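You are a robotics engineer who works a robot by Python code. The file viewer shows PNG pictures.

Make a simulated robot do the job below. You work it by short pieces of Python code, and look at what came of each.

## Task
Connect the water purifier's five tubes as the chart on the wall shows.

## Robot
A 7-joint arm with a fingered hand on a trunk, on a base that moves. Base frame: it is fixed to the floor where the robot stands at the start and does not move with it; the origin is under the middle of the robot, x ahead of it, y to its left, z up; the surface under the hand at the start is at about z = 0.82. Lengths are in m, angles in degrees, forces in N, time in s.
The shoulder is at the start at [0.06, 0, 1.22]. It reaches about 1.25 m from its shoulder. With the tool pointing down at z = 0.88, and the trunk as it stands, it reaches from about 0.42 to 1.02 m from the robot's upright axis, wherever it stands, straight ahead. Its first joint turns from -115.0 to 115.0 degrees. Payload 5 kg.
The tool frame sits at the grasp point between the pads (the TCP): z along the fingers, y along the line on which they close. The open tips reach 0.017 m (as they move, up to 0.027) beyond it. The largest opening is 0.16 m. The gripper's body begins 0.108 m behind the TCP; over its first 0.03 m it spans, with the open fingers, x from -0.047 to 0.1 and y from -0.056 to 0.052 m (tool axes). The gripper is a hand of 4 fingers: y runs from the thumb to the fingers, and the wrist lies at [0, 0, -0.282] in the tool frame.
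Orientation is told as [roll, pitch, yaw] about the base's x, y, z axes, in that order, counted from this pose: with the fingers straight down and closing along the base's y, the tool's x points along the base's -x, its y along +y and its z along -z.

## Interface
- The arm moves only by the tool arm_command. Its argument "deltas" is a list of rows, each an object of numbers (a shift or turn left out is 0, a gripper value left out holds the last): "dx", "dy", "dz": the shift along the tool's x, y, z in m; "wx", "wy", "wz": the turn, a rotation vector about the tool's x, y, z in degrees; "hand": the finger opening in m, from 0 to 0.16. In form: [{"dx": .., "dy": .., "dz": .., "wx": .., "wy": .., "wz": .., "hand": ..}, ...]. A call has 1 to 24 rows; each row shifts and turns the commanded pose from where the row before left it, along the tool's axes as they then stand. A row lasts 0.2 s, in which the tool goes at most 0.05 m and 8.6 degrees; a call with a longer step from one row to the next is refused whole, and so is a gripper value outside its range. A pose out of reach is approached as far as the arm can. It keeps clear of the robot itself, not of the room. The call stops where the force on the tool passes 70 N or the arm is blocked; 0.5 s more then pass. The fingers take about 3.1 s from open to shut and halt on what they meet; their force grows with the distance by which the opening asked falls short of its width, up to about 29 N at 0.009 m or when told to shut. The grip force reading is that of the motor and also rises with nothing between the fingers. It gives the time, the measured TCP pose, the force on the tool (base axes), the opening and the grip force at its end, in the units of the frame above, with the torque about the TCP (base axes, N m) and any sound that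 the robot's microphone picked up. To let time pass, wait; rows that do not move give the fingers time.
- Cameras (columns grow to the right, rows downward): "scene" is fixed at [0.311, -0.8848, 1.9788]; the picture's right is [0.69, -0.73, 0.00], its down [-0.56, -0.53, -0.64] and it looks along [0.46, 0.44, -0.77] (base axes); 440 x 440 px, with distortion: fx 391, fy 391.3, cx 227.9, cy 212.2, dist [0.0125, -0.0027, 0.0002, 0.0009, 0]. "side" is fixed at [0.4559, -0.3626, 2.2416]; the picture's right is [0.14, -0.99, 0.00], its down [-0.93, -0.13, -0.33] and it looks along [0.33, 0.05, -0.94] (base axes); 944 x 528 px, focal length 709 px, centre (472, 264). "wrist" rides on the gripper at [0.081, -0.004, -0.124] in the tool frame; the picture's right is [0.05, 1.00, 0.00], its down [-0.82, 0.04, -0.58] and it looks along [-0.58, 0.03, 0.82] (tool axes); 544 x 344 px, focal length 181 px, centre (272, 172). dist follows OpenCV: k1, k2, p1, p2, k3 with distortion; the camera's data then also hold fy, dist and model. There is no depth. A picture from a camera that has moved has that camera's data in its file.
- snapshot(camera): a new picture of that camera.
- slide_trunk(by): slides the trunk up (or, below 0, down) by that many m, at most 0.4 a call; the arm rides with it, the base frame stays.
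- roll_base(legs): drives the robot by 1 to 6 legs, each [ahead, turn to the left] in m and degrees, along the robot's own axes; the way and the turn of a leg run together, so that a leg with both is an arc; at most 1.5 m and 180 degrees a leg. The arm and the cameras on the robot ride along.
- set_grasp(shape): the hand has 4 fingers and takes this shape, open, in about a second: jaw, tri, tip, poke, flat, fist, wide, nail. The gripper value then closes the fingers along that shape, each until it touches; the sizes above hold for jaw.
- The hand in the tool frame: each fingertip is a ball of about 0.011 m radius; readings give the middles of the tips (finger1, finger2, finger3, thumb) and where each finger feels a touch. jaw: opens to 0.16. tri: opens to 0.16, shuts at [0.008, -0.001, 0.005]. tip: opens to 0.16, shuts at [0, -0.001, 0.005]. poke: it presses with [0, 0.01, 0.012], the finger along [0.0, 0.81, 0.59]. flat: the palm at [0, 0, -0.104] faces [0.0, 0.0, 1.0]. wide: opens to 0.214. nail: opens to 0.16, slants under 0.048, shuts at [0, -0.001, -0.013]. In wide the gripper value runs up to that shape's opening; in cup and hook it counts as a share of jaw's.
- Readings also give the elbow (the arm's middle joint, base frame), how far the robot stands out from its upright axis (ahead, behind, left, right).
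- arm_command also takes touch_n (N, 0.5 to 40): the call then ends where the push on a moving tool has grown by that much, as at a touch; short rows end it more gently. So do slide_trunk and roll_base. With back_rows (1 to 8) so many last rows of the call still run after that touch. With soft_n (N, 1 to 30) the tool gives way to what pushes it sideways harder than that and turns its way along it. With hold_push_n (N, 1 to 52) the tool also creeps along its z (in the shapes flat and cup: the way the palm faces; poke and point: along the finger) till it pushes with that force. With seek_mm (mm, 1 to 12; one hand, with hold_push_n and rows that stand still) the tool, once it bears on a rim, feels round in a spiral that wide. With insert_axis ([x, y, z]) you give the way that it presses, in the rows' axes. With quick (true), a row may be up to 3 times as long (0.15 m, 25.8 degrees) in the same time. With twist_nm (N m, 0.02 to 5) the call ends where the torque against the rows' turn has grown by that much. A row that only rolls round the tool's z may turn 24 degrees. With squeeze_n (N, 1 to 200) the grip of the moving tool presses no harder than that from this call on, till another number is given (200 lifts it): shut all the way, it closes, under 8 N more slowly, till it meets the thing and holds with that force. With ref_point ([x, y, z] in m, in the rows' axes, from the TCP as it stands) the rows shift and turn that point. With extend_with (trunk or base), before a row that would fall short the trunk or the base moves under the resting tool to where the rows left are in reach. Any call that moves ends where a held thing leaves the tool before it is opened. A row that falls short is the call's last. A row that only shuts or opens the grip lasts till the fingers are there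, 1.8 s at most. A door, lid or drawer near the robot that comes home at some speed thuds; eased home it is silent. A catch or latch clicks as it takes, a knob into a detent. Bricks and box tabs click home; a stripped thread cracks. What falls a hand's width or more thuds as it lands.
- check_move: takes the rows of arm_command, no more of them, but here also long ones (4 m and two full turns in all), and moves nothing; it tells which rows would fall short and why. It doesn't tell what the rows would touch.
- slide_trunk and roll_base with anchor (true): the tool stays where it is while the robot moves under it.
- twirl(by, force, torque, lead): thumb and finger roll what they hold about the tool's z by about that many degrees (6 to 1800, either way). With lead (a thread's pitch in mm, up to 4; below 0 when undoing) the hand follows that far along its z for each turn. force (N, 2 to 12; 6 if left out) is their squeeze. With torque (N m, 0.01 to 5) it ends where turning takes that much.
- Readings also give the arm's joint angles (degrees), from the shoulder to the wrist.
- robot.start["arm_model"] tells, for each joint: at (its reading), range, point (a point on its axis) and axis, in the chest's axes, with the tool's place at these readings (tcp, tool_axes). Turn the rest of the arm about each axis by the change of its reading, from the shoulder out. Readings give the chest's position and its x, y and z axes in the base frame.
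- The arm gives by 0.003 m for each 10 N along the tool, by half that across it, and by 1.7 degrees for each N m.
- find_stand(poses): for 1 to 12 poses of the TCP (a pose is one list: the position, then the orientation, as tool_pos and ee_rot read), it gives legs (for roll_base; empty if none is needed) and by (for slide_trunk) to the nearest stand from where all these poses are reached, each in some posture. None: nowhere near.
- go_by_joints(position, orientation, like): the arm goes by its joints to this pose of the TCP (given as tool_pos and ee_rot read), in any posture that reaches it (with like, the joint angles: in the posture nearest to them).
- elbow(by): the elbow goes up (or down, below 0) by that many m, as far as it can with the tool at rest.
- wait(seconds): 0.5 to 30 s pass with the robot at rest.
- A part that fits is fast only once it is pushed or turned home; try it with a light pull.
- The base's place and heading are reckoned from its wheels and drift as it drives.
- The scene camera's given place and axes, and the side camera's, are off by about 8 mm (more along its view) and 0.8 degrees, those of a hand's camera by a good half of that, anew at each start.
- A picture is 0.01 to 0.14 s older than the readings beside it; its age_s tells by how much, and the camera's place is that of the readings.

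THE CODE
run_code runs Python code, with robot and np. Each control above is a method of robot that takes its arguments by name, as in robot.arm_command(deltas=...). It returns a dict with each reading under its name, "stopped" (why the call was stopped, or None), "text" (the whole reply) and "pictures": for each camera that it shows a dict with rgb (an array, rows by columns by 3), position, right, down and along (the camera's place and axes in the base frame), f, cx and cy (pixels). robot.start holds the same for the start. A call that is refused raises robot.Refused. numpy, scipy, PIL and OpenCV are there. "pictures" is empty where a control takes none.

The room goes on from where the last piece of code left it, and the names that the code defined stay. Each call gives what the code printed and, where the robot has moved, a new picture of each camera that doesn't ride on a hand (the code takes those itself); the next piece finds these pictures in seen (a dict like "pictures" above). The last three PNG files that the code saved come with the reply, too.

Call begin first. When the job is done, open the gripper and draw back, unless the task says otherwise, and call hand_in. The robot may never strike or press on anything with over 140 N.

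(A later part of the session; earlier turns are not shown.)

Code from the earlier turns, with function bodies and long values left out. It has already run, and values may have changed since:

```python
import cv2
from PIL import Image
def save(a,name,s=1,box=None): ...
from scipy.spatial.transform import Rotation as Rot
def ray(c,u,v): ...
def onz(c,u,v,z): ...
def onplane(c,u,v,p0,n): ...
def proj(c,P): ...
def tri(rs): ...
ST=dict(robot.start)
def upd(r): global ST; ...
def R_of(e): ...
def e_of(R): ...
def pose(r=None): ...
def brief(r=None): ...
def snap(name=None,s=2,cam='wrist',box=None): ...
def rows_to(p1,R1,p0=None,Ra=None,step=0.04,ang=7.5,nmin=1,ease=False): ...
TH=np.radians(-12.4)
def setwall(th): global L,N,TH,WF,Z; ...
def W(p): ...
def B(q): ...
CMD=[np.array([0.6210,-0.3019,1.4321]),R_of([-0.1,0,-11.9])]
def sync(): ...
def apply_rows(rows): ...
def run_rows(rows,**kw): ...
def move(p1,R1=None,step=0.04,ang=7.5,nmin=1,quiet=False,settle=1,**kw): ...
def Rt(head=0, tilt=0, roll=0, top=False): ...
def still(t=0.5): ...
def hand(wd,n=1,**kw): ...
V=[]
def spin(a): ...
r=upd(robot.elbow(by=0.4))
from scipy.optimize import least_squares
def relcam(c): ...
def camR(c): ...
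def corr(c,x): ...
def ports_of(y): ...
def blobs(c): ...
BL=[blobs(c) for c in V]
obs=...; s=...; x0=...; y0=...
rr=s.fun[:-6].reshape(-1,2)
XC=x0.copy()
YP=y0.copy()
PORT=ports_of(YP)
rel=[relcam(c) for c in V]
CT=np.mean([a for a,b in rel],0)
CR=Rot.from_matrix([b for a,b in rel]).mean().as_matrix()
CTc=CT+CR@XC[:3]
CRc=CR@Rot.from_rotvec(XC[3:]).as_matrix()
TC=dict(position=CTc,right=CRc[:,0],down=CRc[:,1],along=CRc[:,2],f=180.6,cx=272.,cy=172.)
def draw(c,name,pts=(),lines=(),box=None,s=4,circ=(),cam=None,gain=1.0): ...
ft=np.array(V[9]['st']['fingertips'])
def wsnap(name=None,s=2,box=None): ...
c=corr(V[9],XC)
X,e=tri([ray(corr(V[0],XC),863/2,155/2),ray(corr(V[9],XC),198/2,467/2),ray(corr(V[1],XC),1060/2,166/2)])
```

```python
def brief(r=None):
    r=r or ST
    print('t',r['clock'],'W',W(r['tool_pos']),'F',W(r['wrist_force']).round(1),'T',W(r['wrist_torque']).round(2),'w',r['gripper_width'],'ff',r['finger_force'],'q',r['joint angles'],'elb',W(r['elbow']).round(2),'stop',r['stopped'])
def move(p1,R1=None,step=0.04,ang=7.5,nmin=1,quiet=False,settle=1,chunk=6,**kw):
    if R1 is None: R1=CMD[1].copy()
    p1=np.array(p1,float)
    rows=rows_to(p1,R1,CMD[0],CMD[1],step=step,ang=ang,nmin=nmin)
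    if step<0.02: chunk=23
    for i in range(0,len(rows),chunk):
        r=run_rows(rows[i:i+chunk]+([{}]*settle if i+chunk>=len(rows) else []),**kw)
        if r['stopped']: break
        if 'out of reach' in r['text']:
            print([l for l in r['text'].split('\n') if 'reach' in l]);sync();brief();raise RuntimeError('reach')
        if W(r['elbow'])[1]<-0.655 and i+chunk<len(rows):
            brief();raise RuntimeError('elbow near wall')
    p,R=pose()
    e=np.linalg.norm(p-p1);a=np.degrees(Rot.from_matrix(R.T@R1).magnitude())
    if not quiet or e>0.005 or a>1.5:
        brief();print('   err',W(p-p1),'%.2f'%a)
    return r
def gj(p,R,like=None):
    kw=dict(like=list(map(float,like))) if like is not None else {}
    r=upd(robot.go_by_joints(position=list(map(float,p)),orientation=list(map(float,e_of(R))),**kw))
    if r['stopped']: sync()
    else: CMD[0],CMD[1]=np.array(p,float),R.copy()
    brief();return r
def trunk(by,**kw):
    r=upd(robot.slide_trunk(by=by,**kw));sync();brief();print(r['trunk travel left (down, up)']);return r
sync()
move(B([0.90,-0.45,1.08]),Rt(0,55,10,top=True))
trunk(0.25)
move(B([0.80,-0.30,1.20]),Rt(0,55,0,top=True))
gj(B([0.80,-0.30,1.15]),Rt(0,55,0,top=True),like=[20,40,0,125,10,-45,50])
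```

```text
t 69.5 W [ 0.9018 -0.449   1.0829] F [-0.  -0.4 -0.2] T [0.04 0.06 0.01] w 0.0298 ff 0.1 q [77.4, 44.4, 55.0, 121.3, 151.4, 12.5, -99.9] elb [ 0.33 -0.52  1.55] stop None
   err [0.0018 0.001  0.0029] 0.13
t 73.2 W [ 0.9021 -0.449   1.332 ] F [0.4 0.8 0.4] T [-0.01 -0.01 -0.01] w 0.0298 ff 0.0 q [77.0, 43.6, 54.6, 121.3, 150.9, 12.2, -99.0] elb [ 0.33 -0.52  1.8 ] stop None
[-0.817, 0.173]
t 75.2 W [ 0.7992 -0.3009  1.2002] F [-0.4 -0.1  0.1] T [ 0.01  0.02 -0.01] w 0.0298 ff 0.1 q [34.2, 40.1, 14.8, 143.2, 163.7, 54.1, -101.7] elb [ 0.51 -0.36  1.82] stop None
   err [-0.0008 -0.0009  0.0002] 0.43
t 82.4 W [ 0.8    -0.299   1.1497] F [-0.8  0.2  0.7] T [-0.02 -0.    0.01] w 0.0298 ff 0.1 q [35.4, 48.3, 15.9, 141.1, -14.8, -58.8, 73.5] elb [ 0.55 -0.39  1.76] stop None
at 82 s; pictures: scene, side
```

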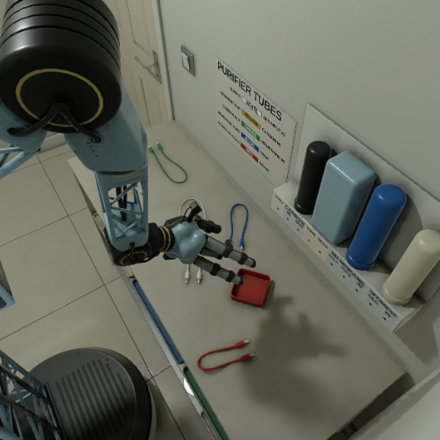

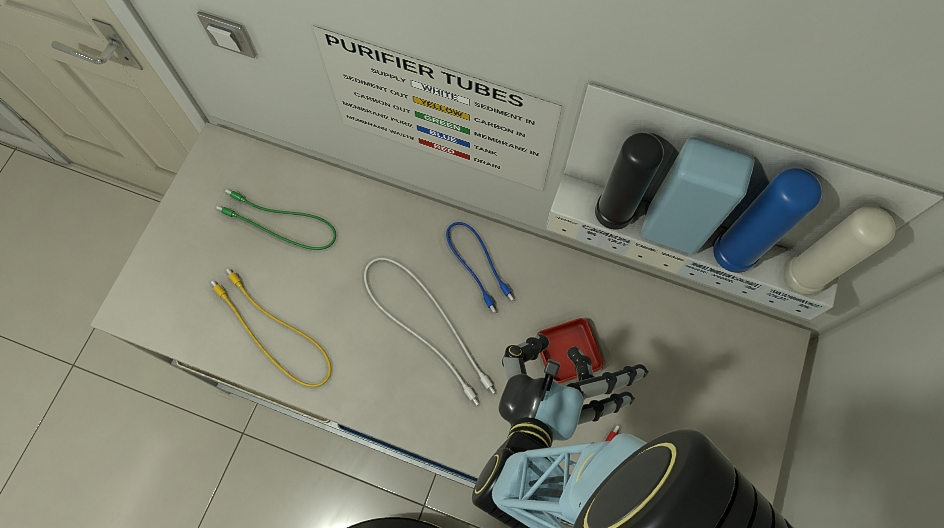

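```python
hand(0.12)
move(B([0.76,-0.48,0.96]),Rt(-5,45,top=True))
move(B([0.73,-0.52,0.875]),Rt(-5,45,top=True));still()
A1=wsnap('a.png')
move(B([0.68,-0.55,0.885]),Rt(-5,45,top=True));still()
A2=wsnap('b.png')
save(A1['rgb'],'c.png',8,(200,100,340,200))
```

```text
t 87.2 W [ 0.7599 -0.4797  0.9601] F [ 0.  -0.2 -0.3] T [ 0.01 -0.03  0.05] w 0.1183 ff 0.1 q [46.1, 66.8, 5.8, 121.8, -30.0, -48.9, 77.5] elb [ 0.55 -0.51  1.62] stop None
   err [-0.0001  0.0003  0.0001] 0.27
t 88.6 W [ 0.7303 -0.5196  0.8779] F [1.1 0.1 0.3] T [-0.04  0.02  0.01] w 0.1183 ff 0.0 q [50.5, 76.5, 3.9, 113.9, -35.8, -50.4, 77.2] elb [ 0.54 -0.55  1.54] stop None
   err [0.0003 0.0004 0.0029] 0.18
t 90.3 W [ 0.6781 -0.5502  0.8857] F [ 0.6 -0.4  0.2] T [0.01 0.01 0.01] w 0.1183 ff 0.0 q [54.9, 75.2, 1.0, 115.9, -42.2, -51.9, 78.5] elb [ 0.5  -0.57  1.55] stop None
   err [-0.0019 -0.0002  0.0007] 0.18
at 91 s; pictures: scene, side, a.png, b.png, c.png
```

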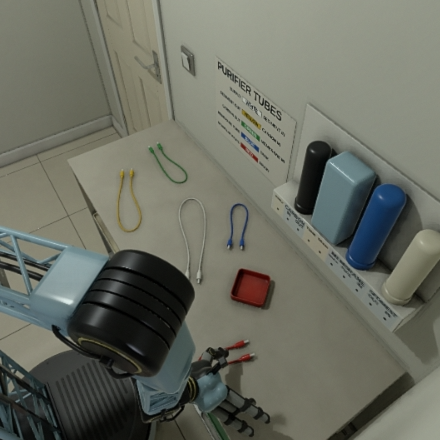

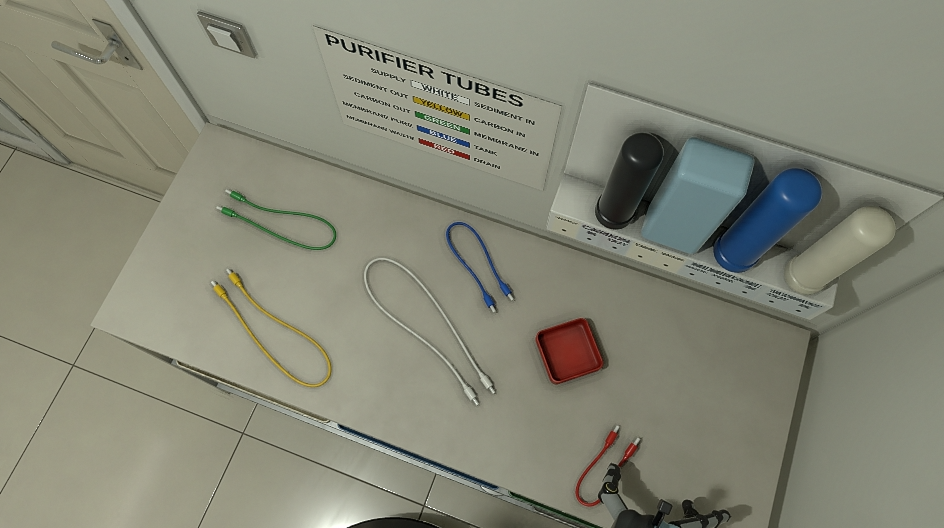

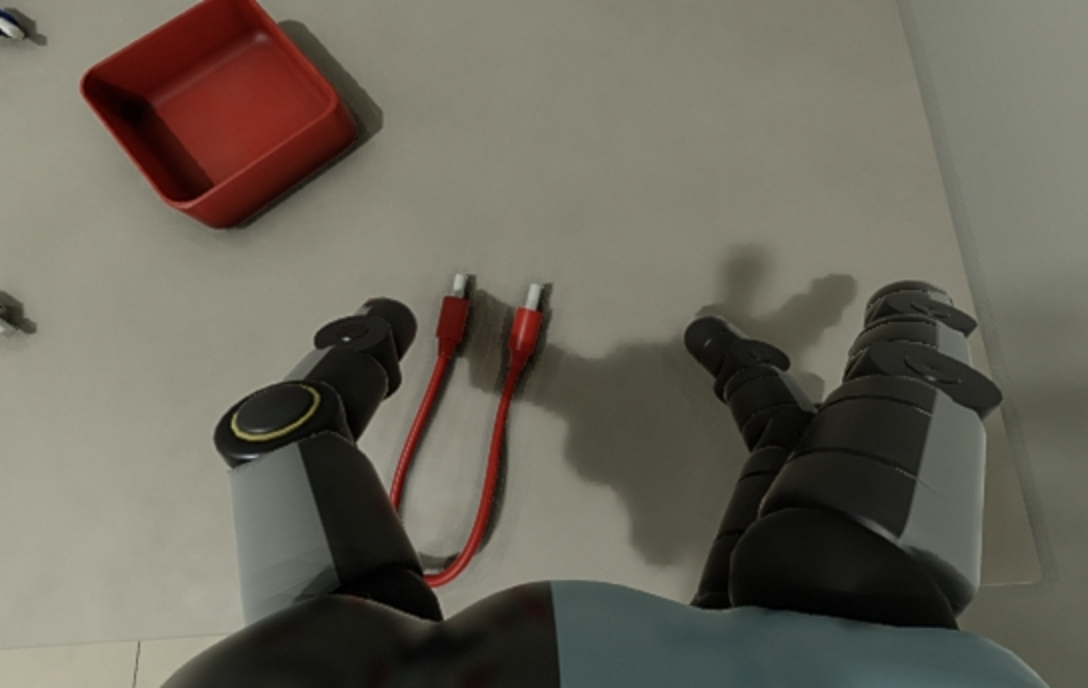

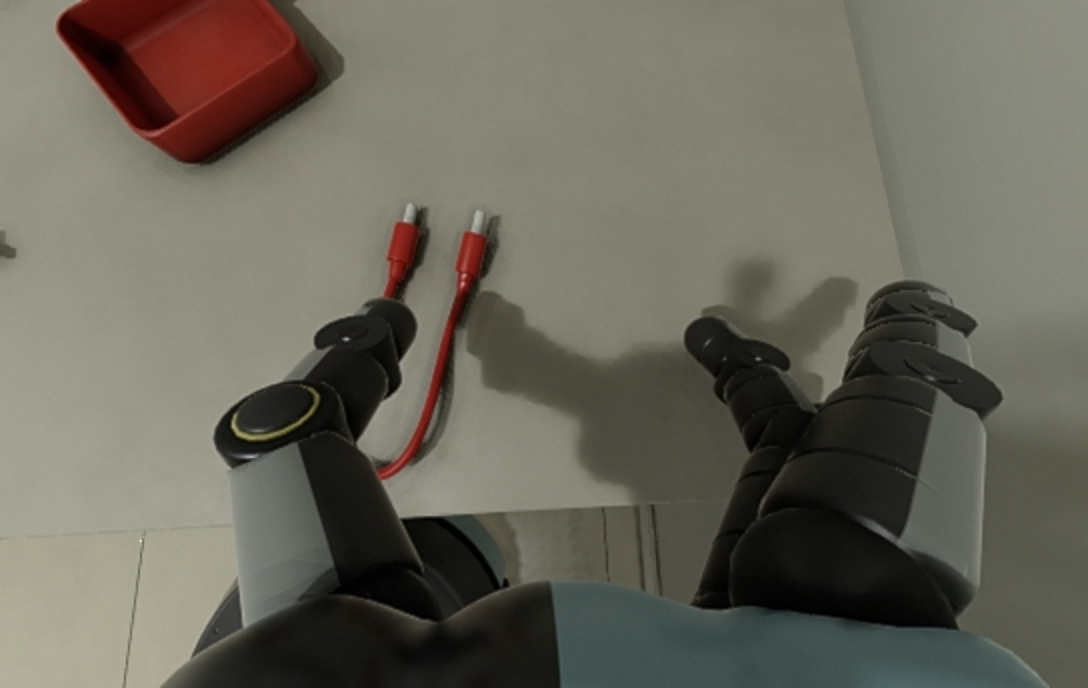

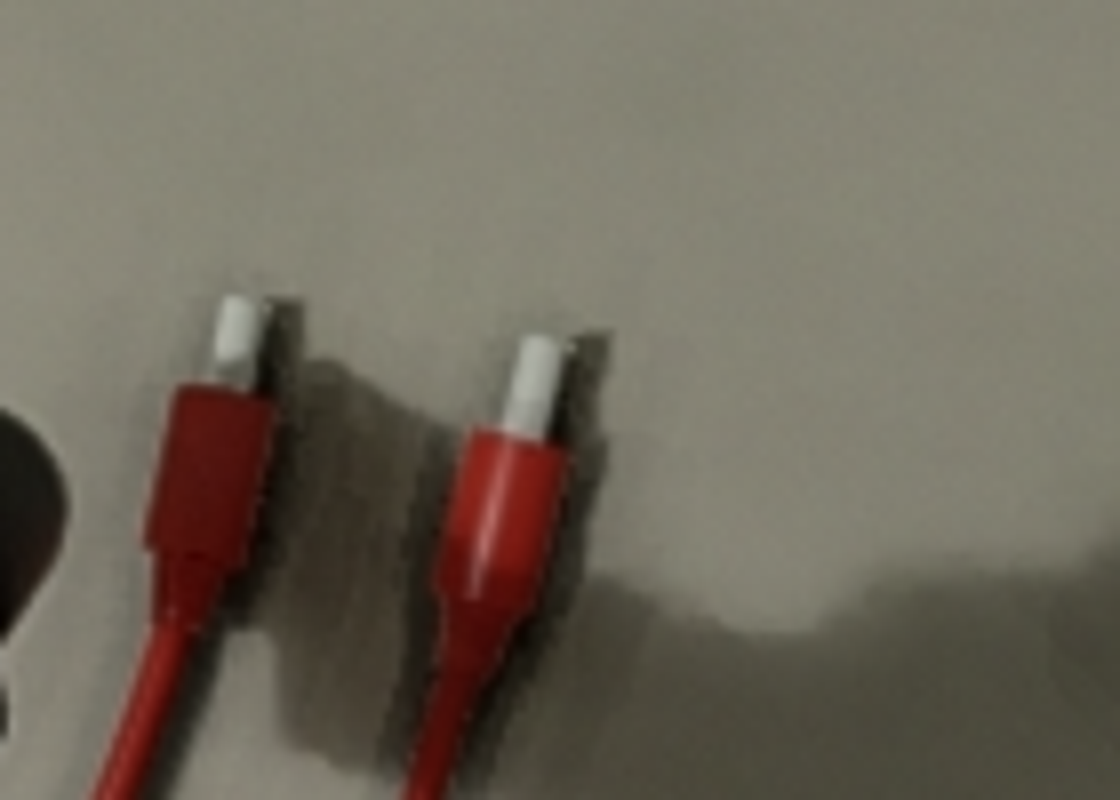

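```python
RAD=np.array([0.011,0.011,0.011,0.013])
def tips(r=None):
    r=r or ST;p,R=pose(r);return W(p+np.array(r['fingertips'])@R.T)
def touch(d,n=1.5,step=0.002,**kw):
    d=np.array(d,float);k=min(24,max(1,int(np.ceil(np.linalg.norm(d)/step))))
    v=CMD[1].T@d/k
    rows=[dict(dx=float(v[0]),dy=float(v[1]),dz=float(v[2]))]*k
    r=upd(robot.arm_command(deltas=rows,touch_n=n,**kw))
    if r['stopped']: sync()
    else: apply_rows(rows)
    return r
hand(0.03)
move(B([0.78,-0.61,0.865]),Rt(-5,30,top=True));still()
r=touch([0,0,-0.035],1.5);print(r['text']);print(tips(),tips()[:,2]-RAD)
r=still();print(r['text']);print(tips()[:,2]-RAD)
T1=wsnap('a.png')
move(CMD[0]+[0,0,0.03])
for n,(u,v) in dict(tipR=(543,335),frontR=(520,437),backR=(487,603),bootR=(465,678),tipL=(240,295),frontL=(225,390),backL=(196,558)).items():
    print(n,W(onz(A1,200+u/8,100+v/8,0.834)))
print(W(tri([ray(A1,200+543/8,100+335/8),ray(A2,481/2,210/2)])[0]))
print('edge',W(onz(A1,1043/2,581/2,0.827)),W(onz(A1,900/2,0,0.827)),W(onz(A1,1055/2,590/2,0.827)))
```

```text
t 95.2 W [ 0.7804 -0.6089  0.8644] F [-0.1  0.1  0.5] T [0.05 0.01 0.02] w 0.0305 ff 0.1 q [50.9, 74.1, 6.9, 98.0, -47.3, -19.3, 92.8] elb [ 0.53 -0.55  1.56] stop None
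   err [ 0.0004  0.0011 -0.0006] 0.32
clock: 99.0
tool_pos: [0.6396, -0.7562, 0.8402]
ee_rot: [-0.1, 29.8, 163.4]
wrist_force: [0.2, 0.4, 1.5]
wrist_torque: [0.03, -0.02, 0.02]
gripper_width: 0.0306
finger_force: 0.2
shape: tip
fingertips: [[0.0294, 0.1254, -0.0149], [0.0007, 0.0249, 0.0067], [-0.0297, 0.1257, -0.0149], [-0.0005, -0.0279, 0.0038]]
touch: [-, -, -, [-0.0083, -0.0309, 0.0186]]
joint angles: [50.4, 77.0, 6.2, 95.4, -47.6, -20.2, 93.1]
elbow: [0.411, -0.649, 1.5343]
joints allow a turn about the tool's z of: [230.0, -260.0]
trunk travel left (down, up): [-0.818, 0.172]
robot x, y, heading: [0.1164, -0.2013, -12.0]
stands out: [0.648, 0.31, 0.35, 0.58]
chest position: [0.1209, -0.1981, 1.4631]
chest axes: [[0.9786, -0.2059, 0.0], [0.2059, 0.9786, 0.0001], [0.0, -0.0001, 1.0]]
stopped in row 14: the force on the tool changed by as much as was asked; the commanded pose now lies on the row's line, as far along as the tool got
[[ 0.7873 -0.7371  0.8676]
 [ 0.7817 -0.6357  0.8347]
 [ 0.7362 -0.733   0.8382]
 [ 0.7836 -0.5829  0.8367]] [0.8566 0.8237 0.8272 0.8237]
clock: 99.5
tool_pos: [0.6396, -0.7562, 0.8402]
ee_rot: [0.0, 29.8, 163.4]
wrist_force: [-0.5, 0.2, 1.1]
mean force: [-0.29, 0.01, 1.0]
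wrist_torque: [0.04, -0.05, -0.02]
gripper_width: 0.0306
finger_force: 0.2
shape: tip
fingertips: [[0.0294, 0.1254, -0.0149], [0.0007, 0.0249, 0.0067], [-0.0297, 0.1257, -0.0149], [-0.0005, -0.0279, 0.0038]]
touch: [-, -, -, [-0.0084, -0.0312, 0.0194]]
joint angles: [50.4, 77.0, 6.1, 95.4, -47.6, -20.2, 93.1]
elbow: [0.4118, -0.6495, 1.5317]
trunk travel left (down, up): [-0.818, 0.172]
robot x, y, heading: [0.1164, -0.2013, -12.0]
stands out: [0.648, 0.31, 0.35, 0.58]
chest position: [0.1209, -0.1982, 1.4631]
chest axes: [[0.9786, -0.2059, 0.0], [0.2059, 0.9786, 0.0001], [0.0, -0.0001, 1.0]]
[0.8567 0.8237 0.8274 0.8237]
t 100.4 W [ 0.7796 -0.6095  0.8699] F [-0.5 -0.1 -0.4] T [-0.02 -0.    0.03] w 0.0305 ff 0.1 q [50.9, 73.8, 6.9, 98.1, -47.6, -19.3, 93.1] elb [ 0.53 -0.55  1.56] stop None
   err [-0.0002  0.0011 -0.0003] 0.10
tipR [ 0.7711 -0.5147  0.834 ]
frontR [ 0.7561 -0.5109  0.834 ]
backR [ 0.7325 -0.5054  0.834 ]
bootR [ 0.7222 -0.502   0.834 ]
tipL [ 0.7785 -0.4716  0.834 ]
frontL [ 0.7644 -0.4694  0.834 ]
backL [ 0.7404 -0.4653  0.834 ]
[ 0.7701 -0.5141  0.8355]
edge [ 0.5971 -0.7818  0.827 ] [ 0.9765 -0.7833  0.827 ] [ 0.5924 -0.7872  0.827 ]
at 100 s; pictures: scene, side, a.png
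```

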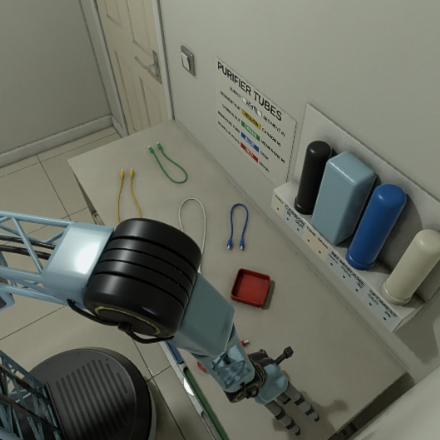

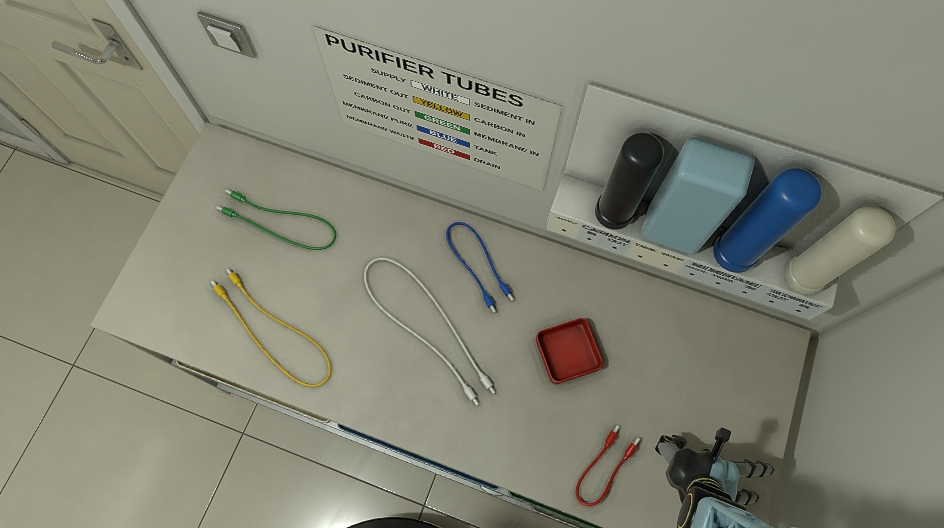

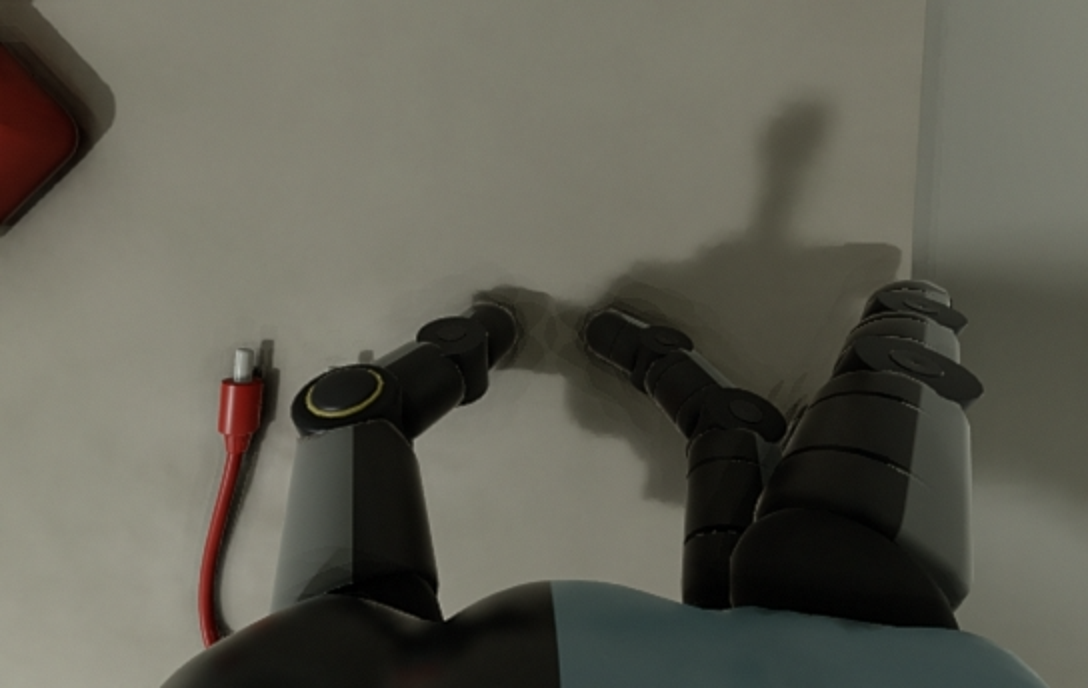

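```python
ft=np.array(A1['st']['fingertips'])
draw(A1,'a.png',pts=ft,circ=list(zip(ft,RAD)),cam=TC,box=(150,120,500,230),s=4,gain=1.6)
save(T1['rgb'],'b.png',10,(90,165,150,240))
save(A2['rgb'],'c.png',10,(180,90,260,160))
```

```text
at 100 s; pictures: a.png, b.png, c.png
```

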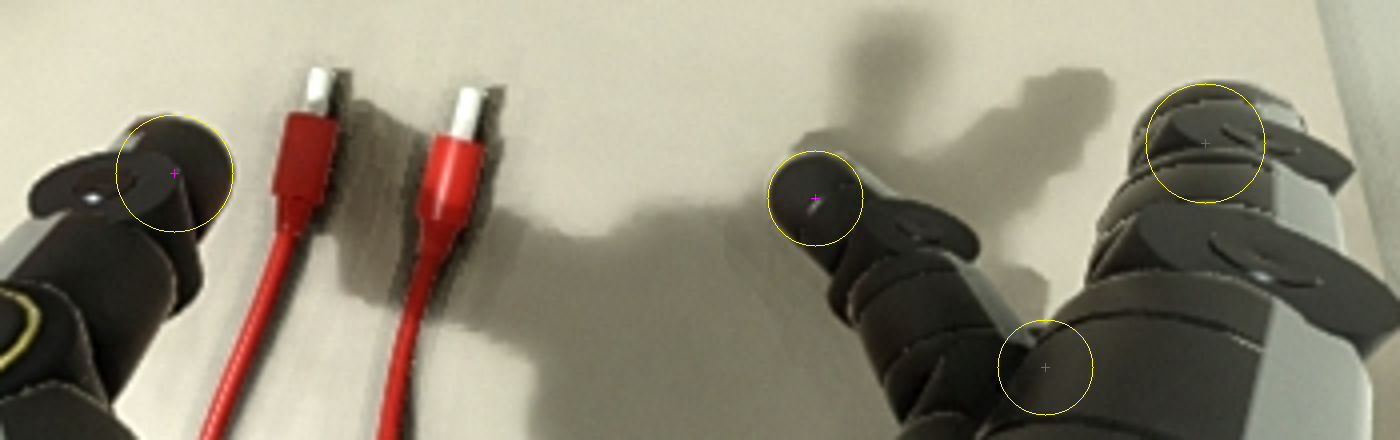

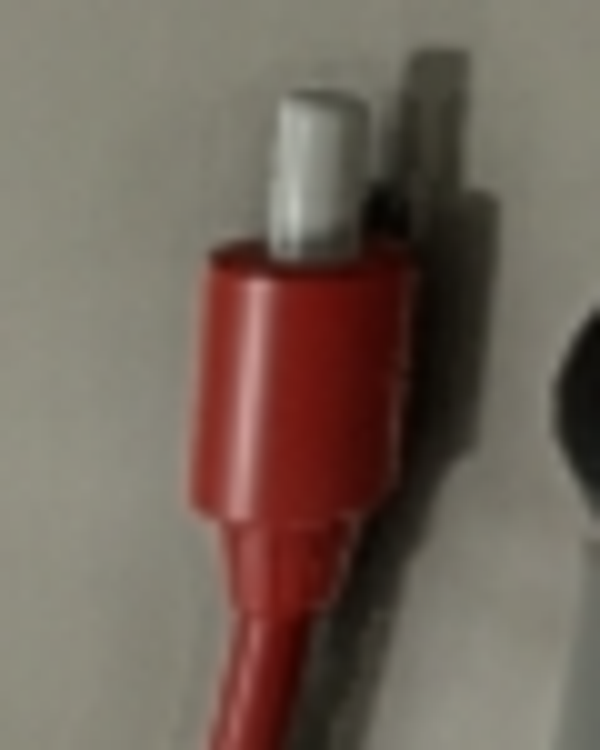

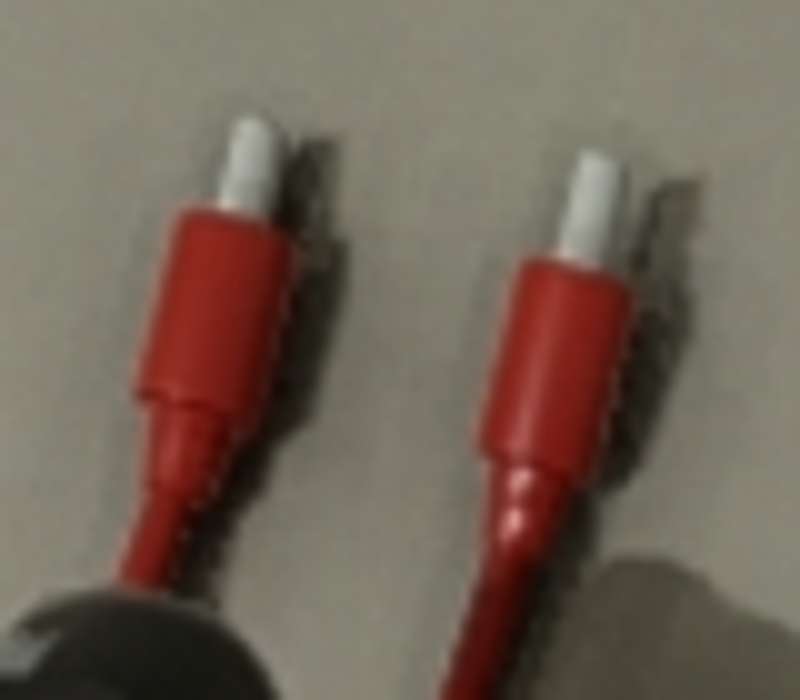

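```python
pts={'tip':[(A1,200+246/8,100+297/8),(A2,180+260/10,90+118/10),(T1,90+325/10,165+102/10)],
'front':[(A1,200+226/8,100+392/8),(A2,180+238/10,90+224/10),(T1,90+312/10,165+258/10)],
'back':[(A1,200+196/8,100+558/8),(A2,180+193/10,90+410/10),(T1,90+294/10,165+500/10)]}
for k,v in pts.items():
    X,e=tri([ray(*a) for a in v]);print(k,W(X),e)
for c in (A1,A2,T1): print(W(c['tp']),W(c['st']['tool_pos']))
```

```text
tip [ 0.7787 -0.4709  0.8304] [0.0012, 0.0012, 0.0002]
front [ 0.7644 -0.4682  0.8306] [0.001, 0.0009, 0.0002]
back [ 0.7408 -0.4631  0.8293] [0.0012, 0.0012, 0.0002]
[ 0.7302 -0.5197  0.8783] [ 0.7303 -0.5193  0.878 ]
[ 0.6783 -0.5498  0.8868] [ 0.6785 -0.5502  0.8854]
[ 0.7792 -0.6113  0.8409] [ 0.7798 -0.6106  0.8402]
at 100 s; pictures: none, as the robot has not moved
```

```python
ZT=0.823;ZP=0.830
move(B([0.76,-0.45,0.90]),Rt(-12,20,top=True))
hand(0.16);print(ST['fingertips'])
R=Rt(-12,20,top=True);f2=np.array(ST['fingertips'][1])
tgt=B([0.748,-0.4865,ZT+0.013])
move(tgt-R@f2+[0,0,0.025],R);still();print(tips())
c=wsnap('a.png')
```

```text
t 102.1 W [ 0.7589 -0.4496  0.8994] F [-0.9  0.9  0.7] T [-0.01 -0.    0.03] w 0.0305 ff 0.0 q [28.2, 66.5, -1.7, 113.9, -20.0, -21.1, 93.3] elb [ 0.64 -0.4   1.62] stop None
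   err [-0.0011  0.0004 -0.0006] 0.26
[[0.0294, 0.1254, -0.0149], [-0.0004, 0.0907, 0.0073], [-0.0297, 0.1257, -0.0149], [0.0001, -0.0927, 0.0036]]
t 105.5 W [ 0.7638 -0.3973  0.8664] F [ 0.1 -0.8 -0.5] T [ 0.03 -0.   -0.02] w 0.1598 ff 0.0 q [21.6, 70.1, -2.7, 113.8, -14.1, -24.5, 93.8] elb [ 0.67 -0.35  1.59] stop None
   err [-0.001   0.0001 -0.0016] 0.45
[[ 0.7599 -0.5243  0.8912]
 [ 0.7472 -0.4862  0.86  ]
 [ 0.7055 -0.513   0.8709]
 [ 0.7847 -0.3066  0.863 ]]
at 106 s; pictures: scene, side, a.png
```

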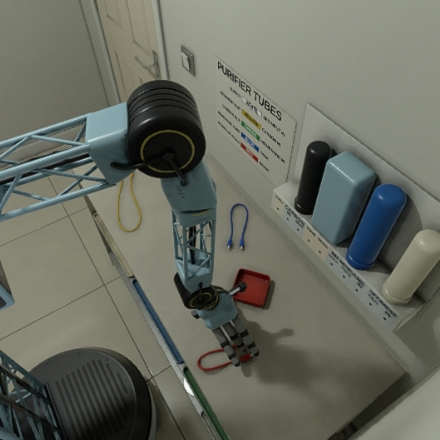

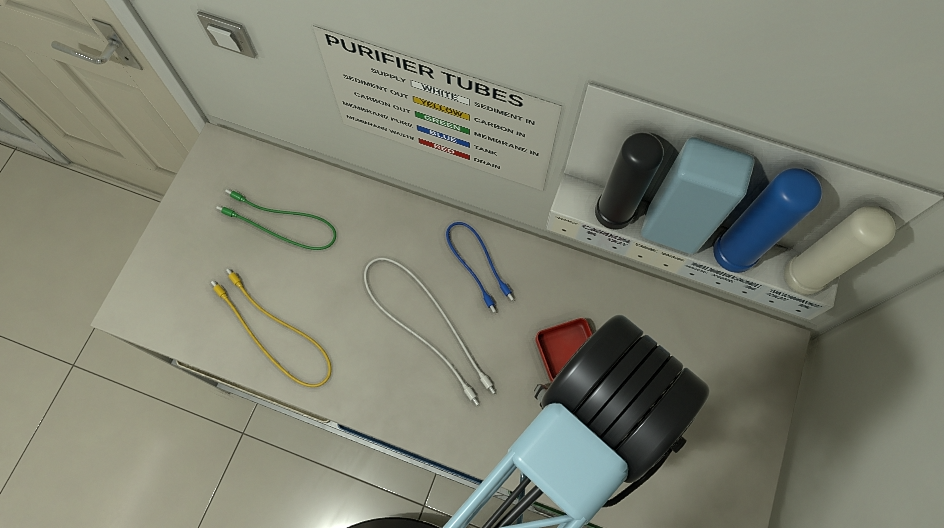

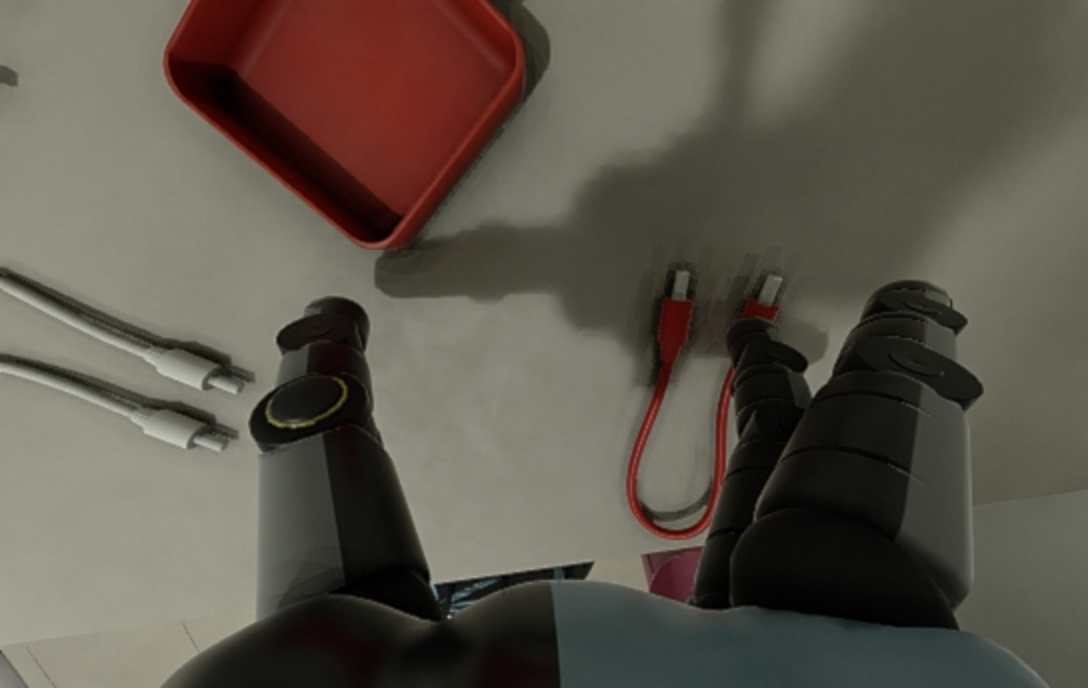

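```python
r=touch([0,0,-0.0245],2.0);brief();print(tips(),r.get('touch'))
d=B([np.sin(np.radians(-12))*0.045,-np.cos(np.radians(12))*0.045,0])
move(CMD[0]+d,step=0.005);print(tips(),ST.get('touch'))
move(CMD[0]-d*0.3+[0,0,0.005],step=0.01,quiet=True)
move(CMD[0]+[0,0,0.03],quiet=True)
move(B([0.73,-0.49,0.88]),Rt(-10,45,top=True));still()
A1=wsnap('a.png')
```

```text
t 109.0 W [ 0.7675 -0.3963  0.8422] F [0.  0.  0.8] T [ 0.02 -0.01 -0.02] w 0.1598 ff 0.1 q [21.2, 72.7, -3.0, 111.7, -14.3, -25.0, 94.4] elb [ 0.67 -0.35  1.57] stop None
[[ 0.7633 -0.5235  0.8667]
 [ 0.7506 -0.4855  0.8355]
 [ 0.7089 -0.5123  0.8463]
 [ 0.7881 -0.3059  0.8386]] None
t 111.5 W [ 0.7583 -0.4408  0.8428] F [ 0.7  0.9 -0.7] T [0.02 0.01 0.03] w 0.1598 ff 0.0 q [26.3, 73.0, -2.8, 110.1, -18.9, -23.8, 93.9] elb [ 0.66 -0.39  1.57] stop None
   err [ 0.0029  0.0006 -0.0007] 0.28
[[ 0.7541 -0.568   0.8673]
 [ 0.7415 -0.53    0.8361]
 [ 0.6998 -0.5568  0.8469]
 [ 0.779  -0.3504  0.8392]] None
t 114.9 W [ 0.7308 -0.4896  0.8801] F [-0.4  0.   0.6] T [-0.02 -0.    0.  ] w 0.1598 ff 0.0 q [35.6, 77.0, -5.4, 117.4, -26.0, -60.3, 87.7] elb [ 0.62 -0.46  1.53] stop None
   err [0.0008 0.0004 0.0001] 0.29
at 115 s; pictures: scene, side, a.png
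```

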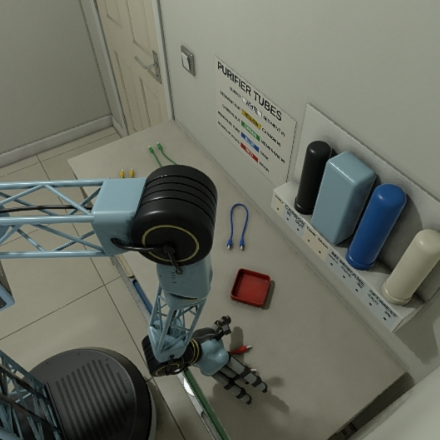

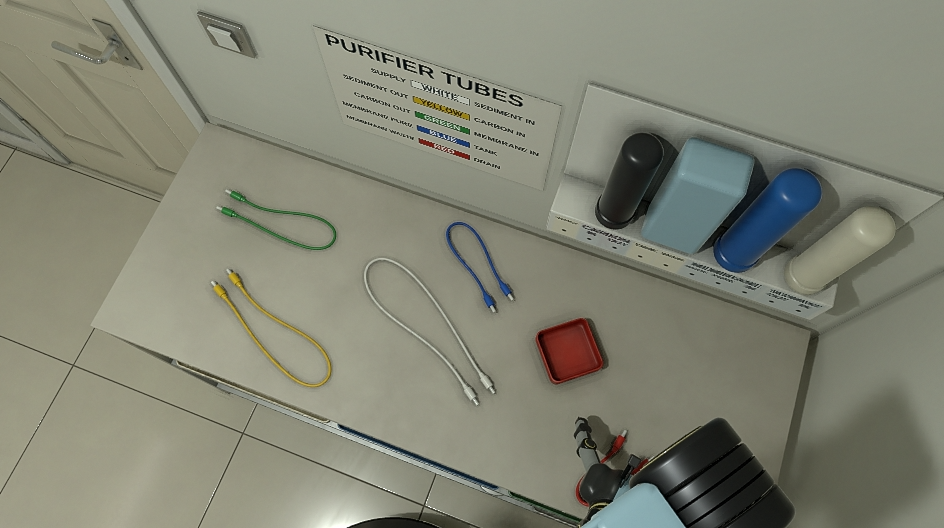

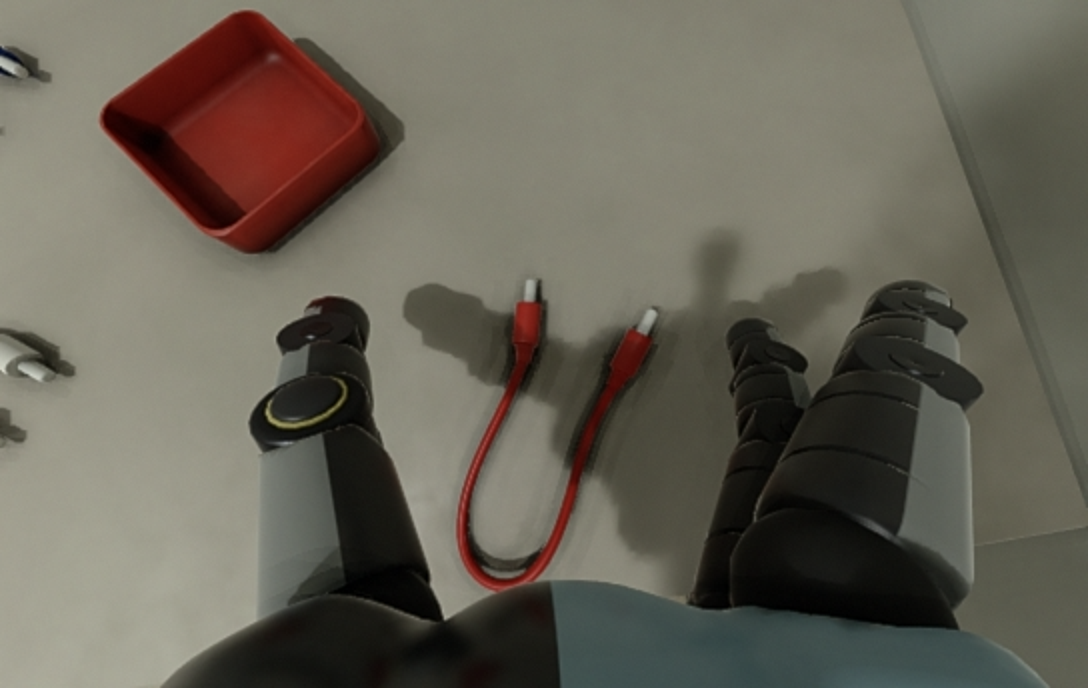

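```python
LS,LB,LT=0.0145,0.024,0.010
def plug_lines(front,a,cam):
    # silhouette of plug: front = centre of body's front face, a = unit axis toward tip
    out=[]
    v=front-cam['position'];s=np.cross(a,v);s/=np.linalg.norm(s);u=np.cross(s,a)
    def ring(c,r):
        P=[c+r*(np.cos(t)*s+np.sin(t)*u) for t in np.linspace(0,2*np.pi,13)];return list(zip(P[:-1],P[1:]))
    for t0,t1,r0,r1 in((LS,0,0.0032,0.0032),(0,-LB,0.007,0.007),(-LB,-LB-LT,0.005,0.0037)):
        for k in(-1,1): out.append((front+a*t0+k*s*r0,front+a*t1+k*s*r1))
    return out+ring(front+a*LS,0.0032)+ring(front,0.007)+ring(front-a*LB,0.007)
def unit(v): v=np.array(v,float);return v/np.linalg.norm(v)
def heading(a): w_=W(a);return np.degrees(np.arctan2(w_[1],w_[0]))
def flatplug(c,tip,back,z=None):
    z=z or ZP
    T=onz(c,*tip,z);K=onz(c,*back,z);a=unit(T-K);mid=(T+K)/2
    front=mid+a*((LS+LB)/2-LS)
    print('len %.4f'%np.linalg.norm(T-K),'front',W(front),'head %.1f'%heading(a));return front,a
def zoom(c,P,name,half=35,s=8,plug=None,cam=None,gain=1.3,pts=()):
    cam=cam or c
    u,v=np.round(proj(cam,P)).astype(int);box=(u-half,v-half,u+half,v+half)
    draw(c,name,box=box,s=s,cam=cam,gain=gain)
    A=np.array(Image.open(name))
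    if plug is not None or len(pts):
        draw(c,name,lines=plug_lines(*plug,cam) if plug is not None else (),pts=pts,box=box,s=s,cam=cam,gain=gain)
        A=np.hstack([A,np.array(Image.open(name))])
    Image.fromarray(A).save(name);print(name,'origin',box[:2],'scale',s)
    return lambda x,y:(box[0]+(x%(2*half*s))/s,box[1]+y/s)
PC=np.array([0,0,0.005])
def grasp_pose(front,a,tilt=52,roll=-4,top=True,back=0.016,h=0.0135):
    R=Rt(heading(a),tilt,roll,top)
    g=front-a*back;g=np.array([g[0],g[1],ZT+h])
    return g-R@PC,R
fr,ax=flatplug(A1,(533/2,279/2),(526/2,344/2))
hand(0.032)
p,R=grasp_pose(fr,ax)
move(p+[0,0,0.02],R);still();print(tips())
c=wsnap('a.png');Zf=zoom(c,fr,'b.png',plug=(fr,ax))
```

```text
len 0.0389 front [ 0.7626 -0.4842  0.83  ] head -13.3
t 120.4 W [ 0.744  -0.4792  0.8569] F [ 0.1  0.  -0.2] T [-0.05 -0.    0.  ] w 0.0318 ff 0.1 q [33.5, 81.9, -3.7, 116.6, -16.9, -71.1, 82.7] elb [ 0.63 -0.45  1.48] stop None
   err [ 0.0008  0.0002 -0.0027] 0.47
[[ 0.7209 -0.6     0.8977]
 [ 0.7428 -0.5059  0.8542]
 [ 0.6849 -0.5948  0.8511]
 [ 0.7544 -0.4522  0.8521]]
b.png origin (np.int64(239), np.int64(125)) scale 8
at 121 s; pictures: scene, side, a.png, b.png
```

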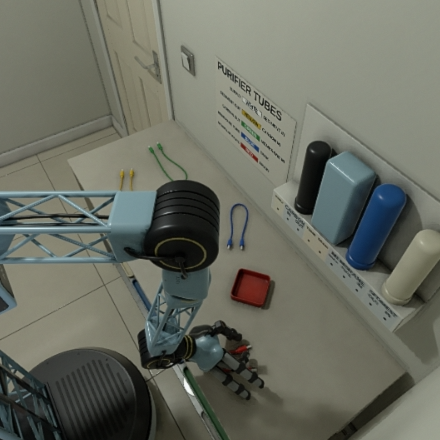

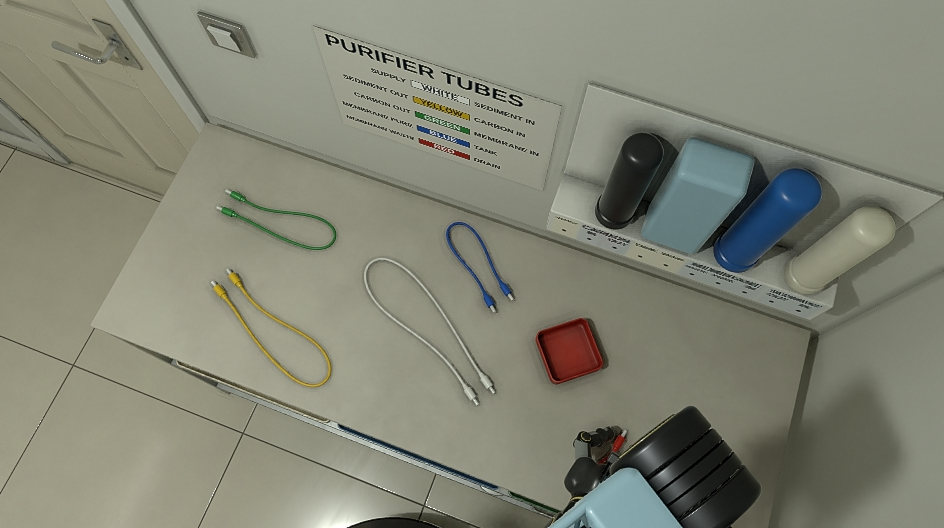

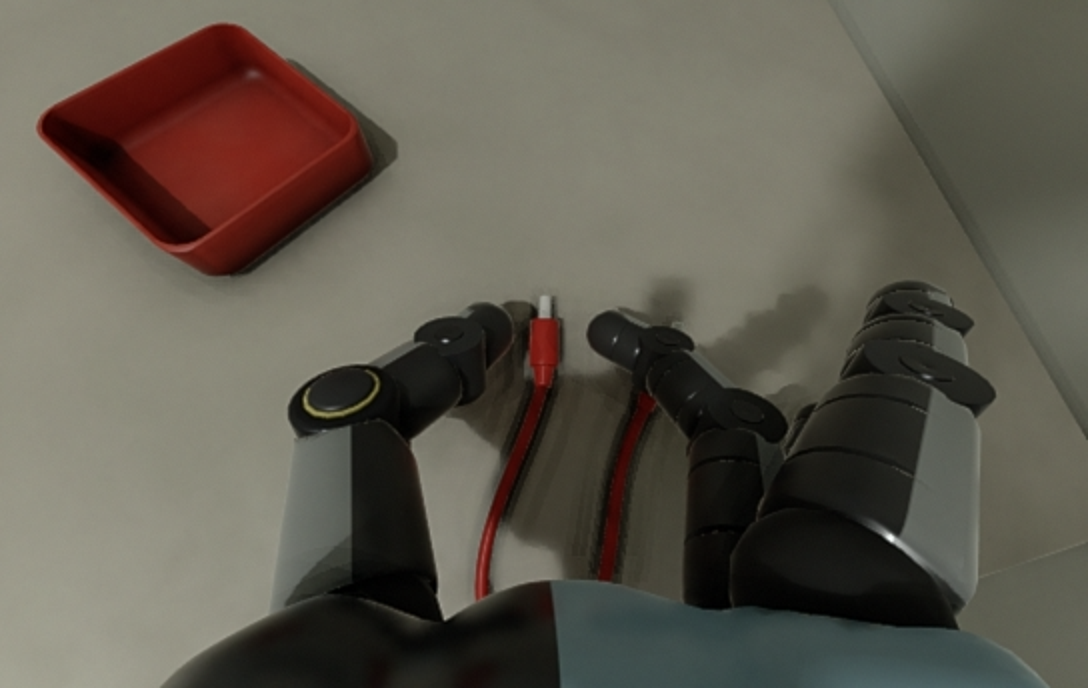

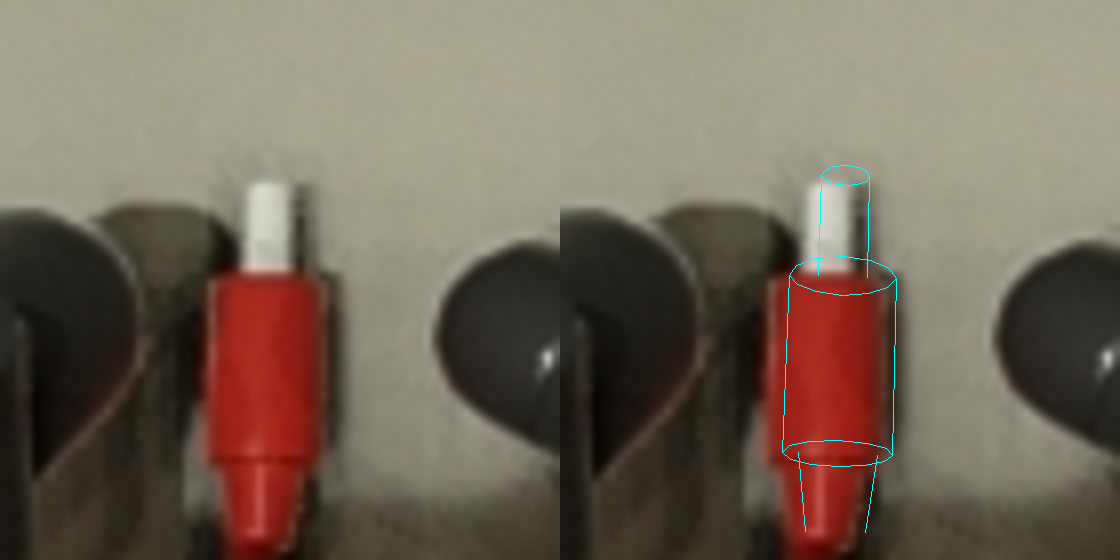

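```python
p0=p.copy();R0g=R.copy()
move(p0+B([-0.09,0.0,0.02]),quiet=True);still();ca=wsnap()
zoom(ca,fr,'a.png',plug=(fr,ax),half=28,s=10)
move(B([0.755,-0.42,0.88]),Rt(-13,20,top=True),quiet=True)
move(B([0.755,-0.43,0.852]),Rt(-13,10,top=True));still();cb=wsnap('c.png')
zoom(cb,fr,'b.png',plug=(fr,ax),half=28,s=10)
```

```text
a.png origin (np.int64(231), np.int64(63)) scale 10
t 125.8 W [ 0.7588 -0.43    0.852 ] F [-0.5 -0.  -1.1] T [-0.04 -0.01  0.01] w 0.0318 ff 0.1 q [27.1, 70.7, 0.6, 106.8, -14.4, -7.8, 90.4] elb [ 0.65 -0.39  1.59] stop None
   err [0.0038 0.     0.    ] 0.30
b.png origin (np.int64(304), np.int64(119)) scale 10
at 126 s; pictures: scene, side, a.png, c.png, b.png
```

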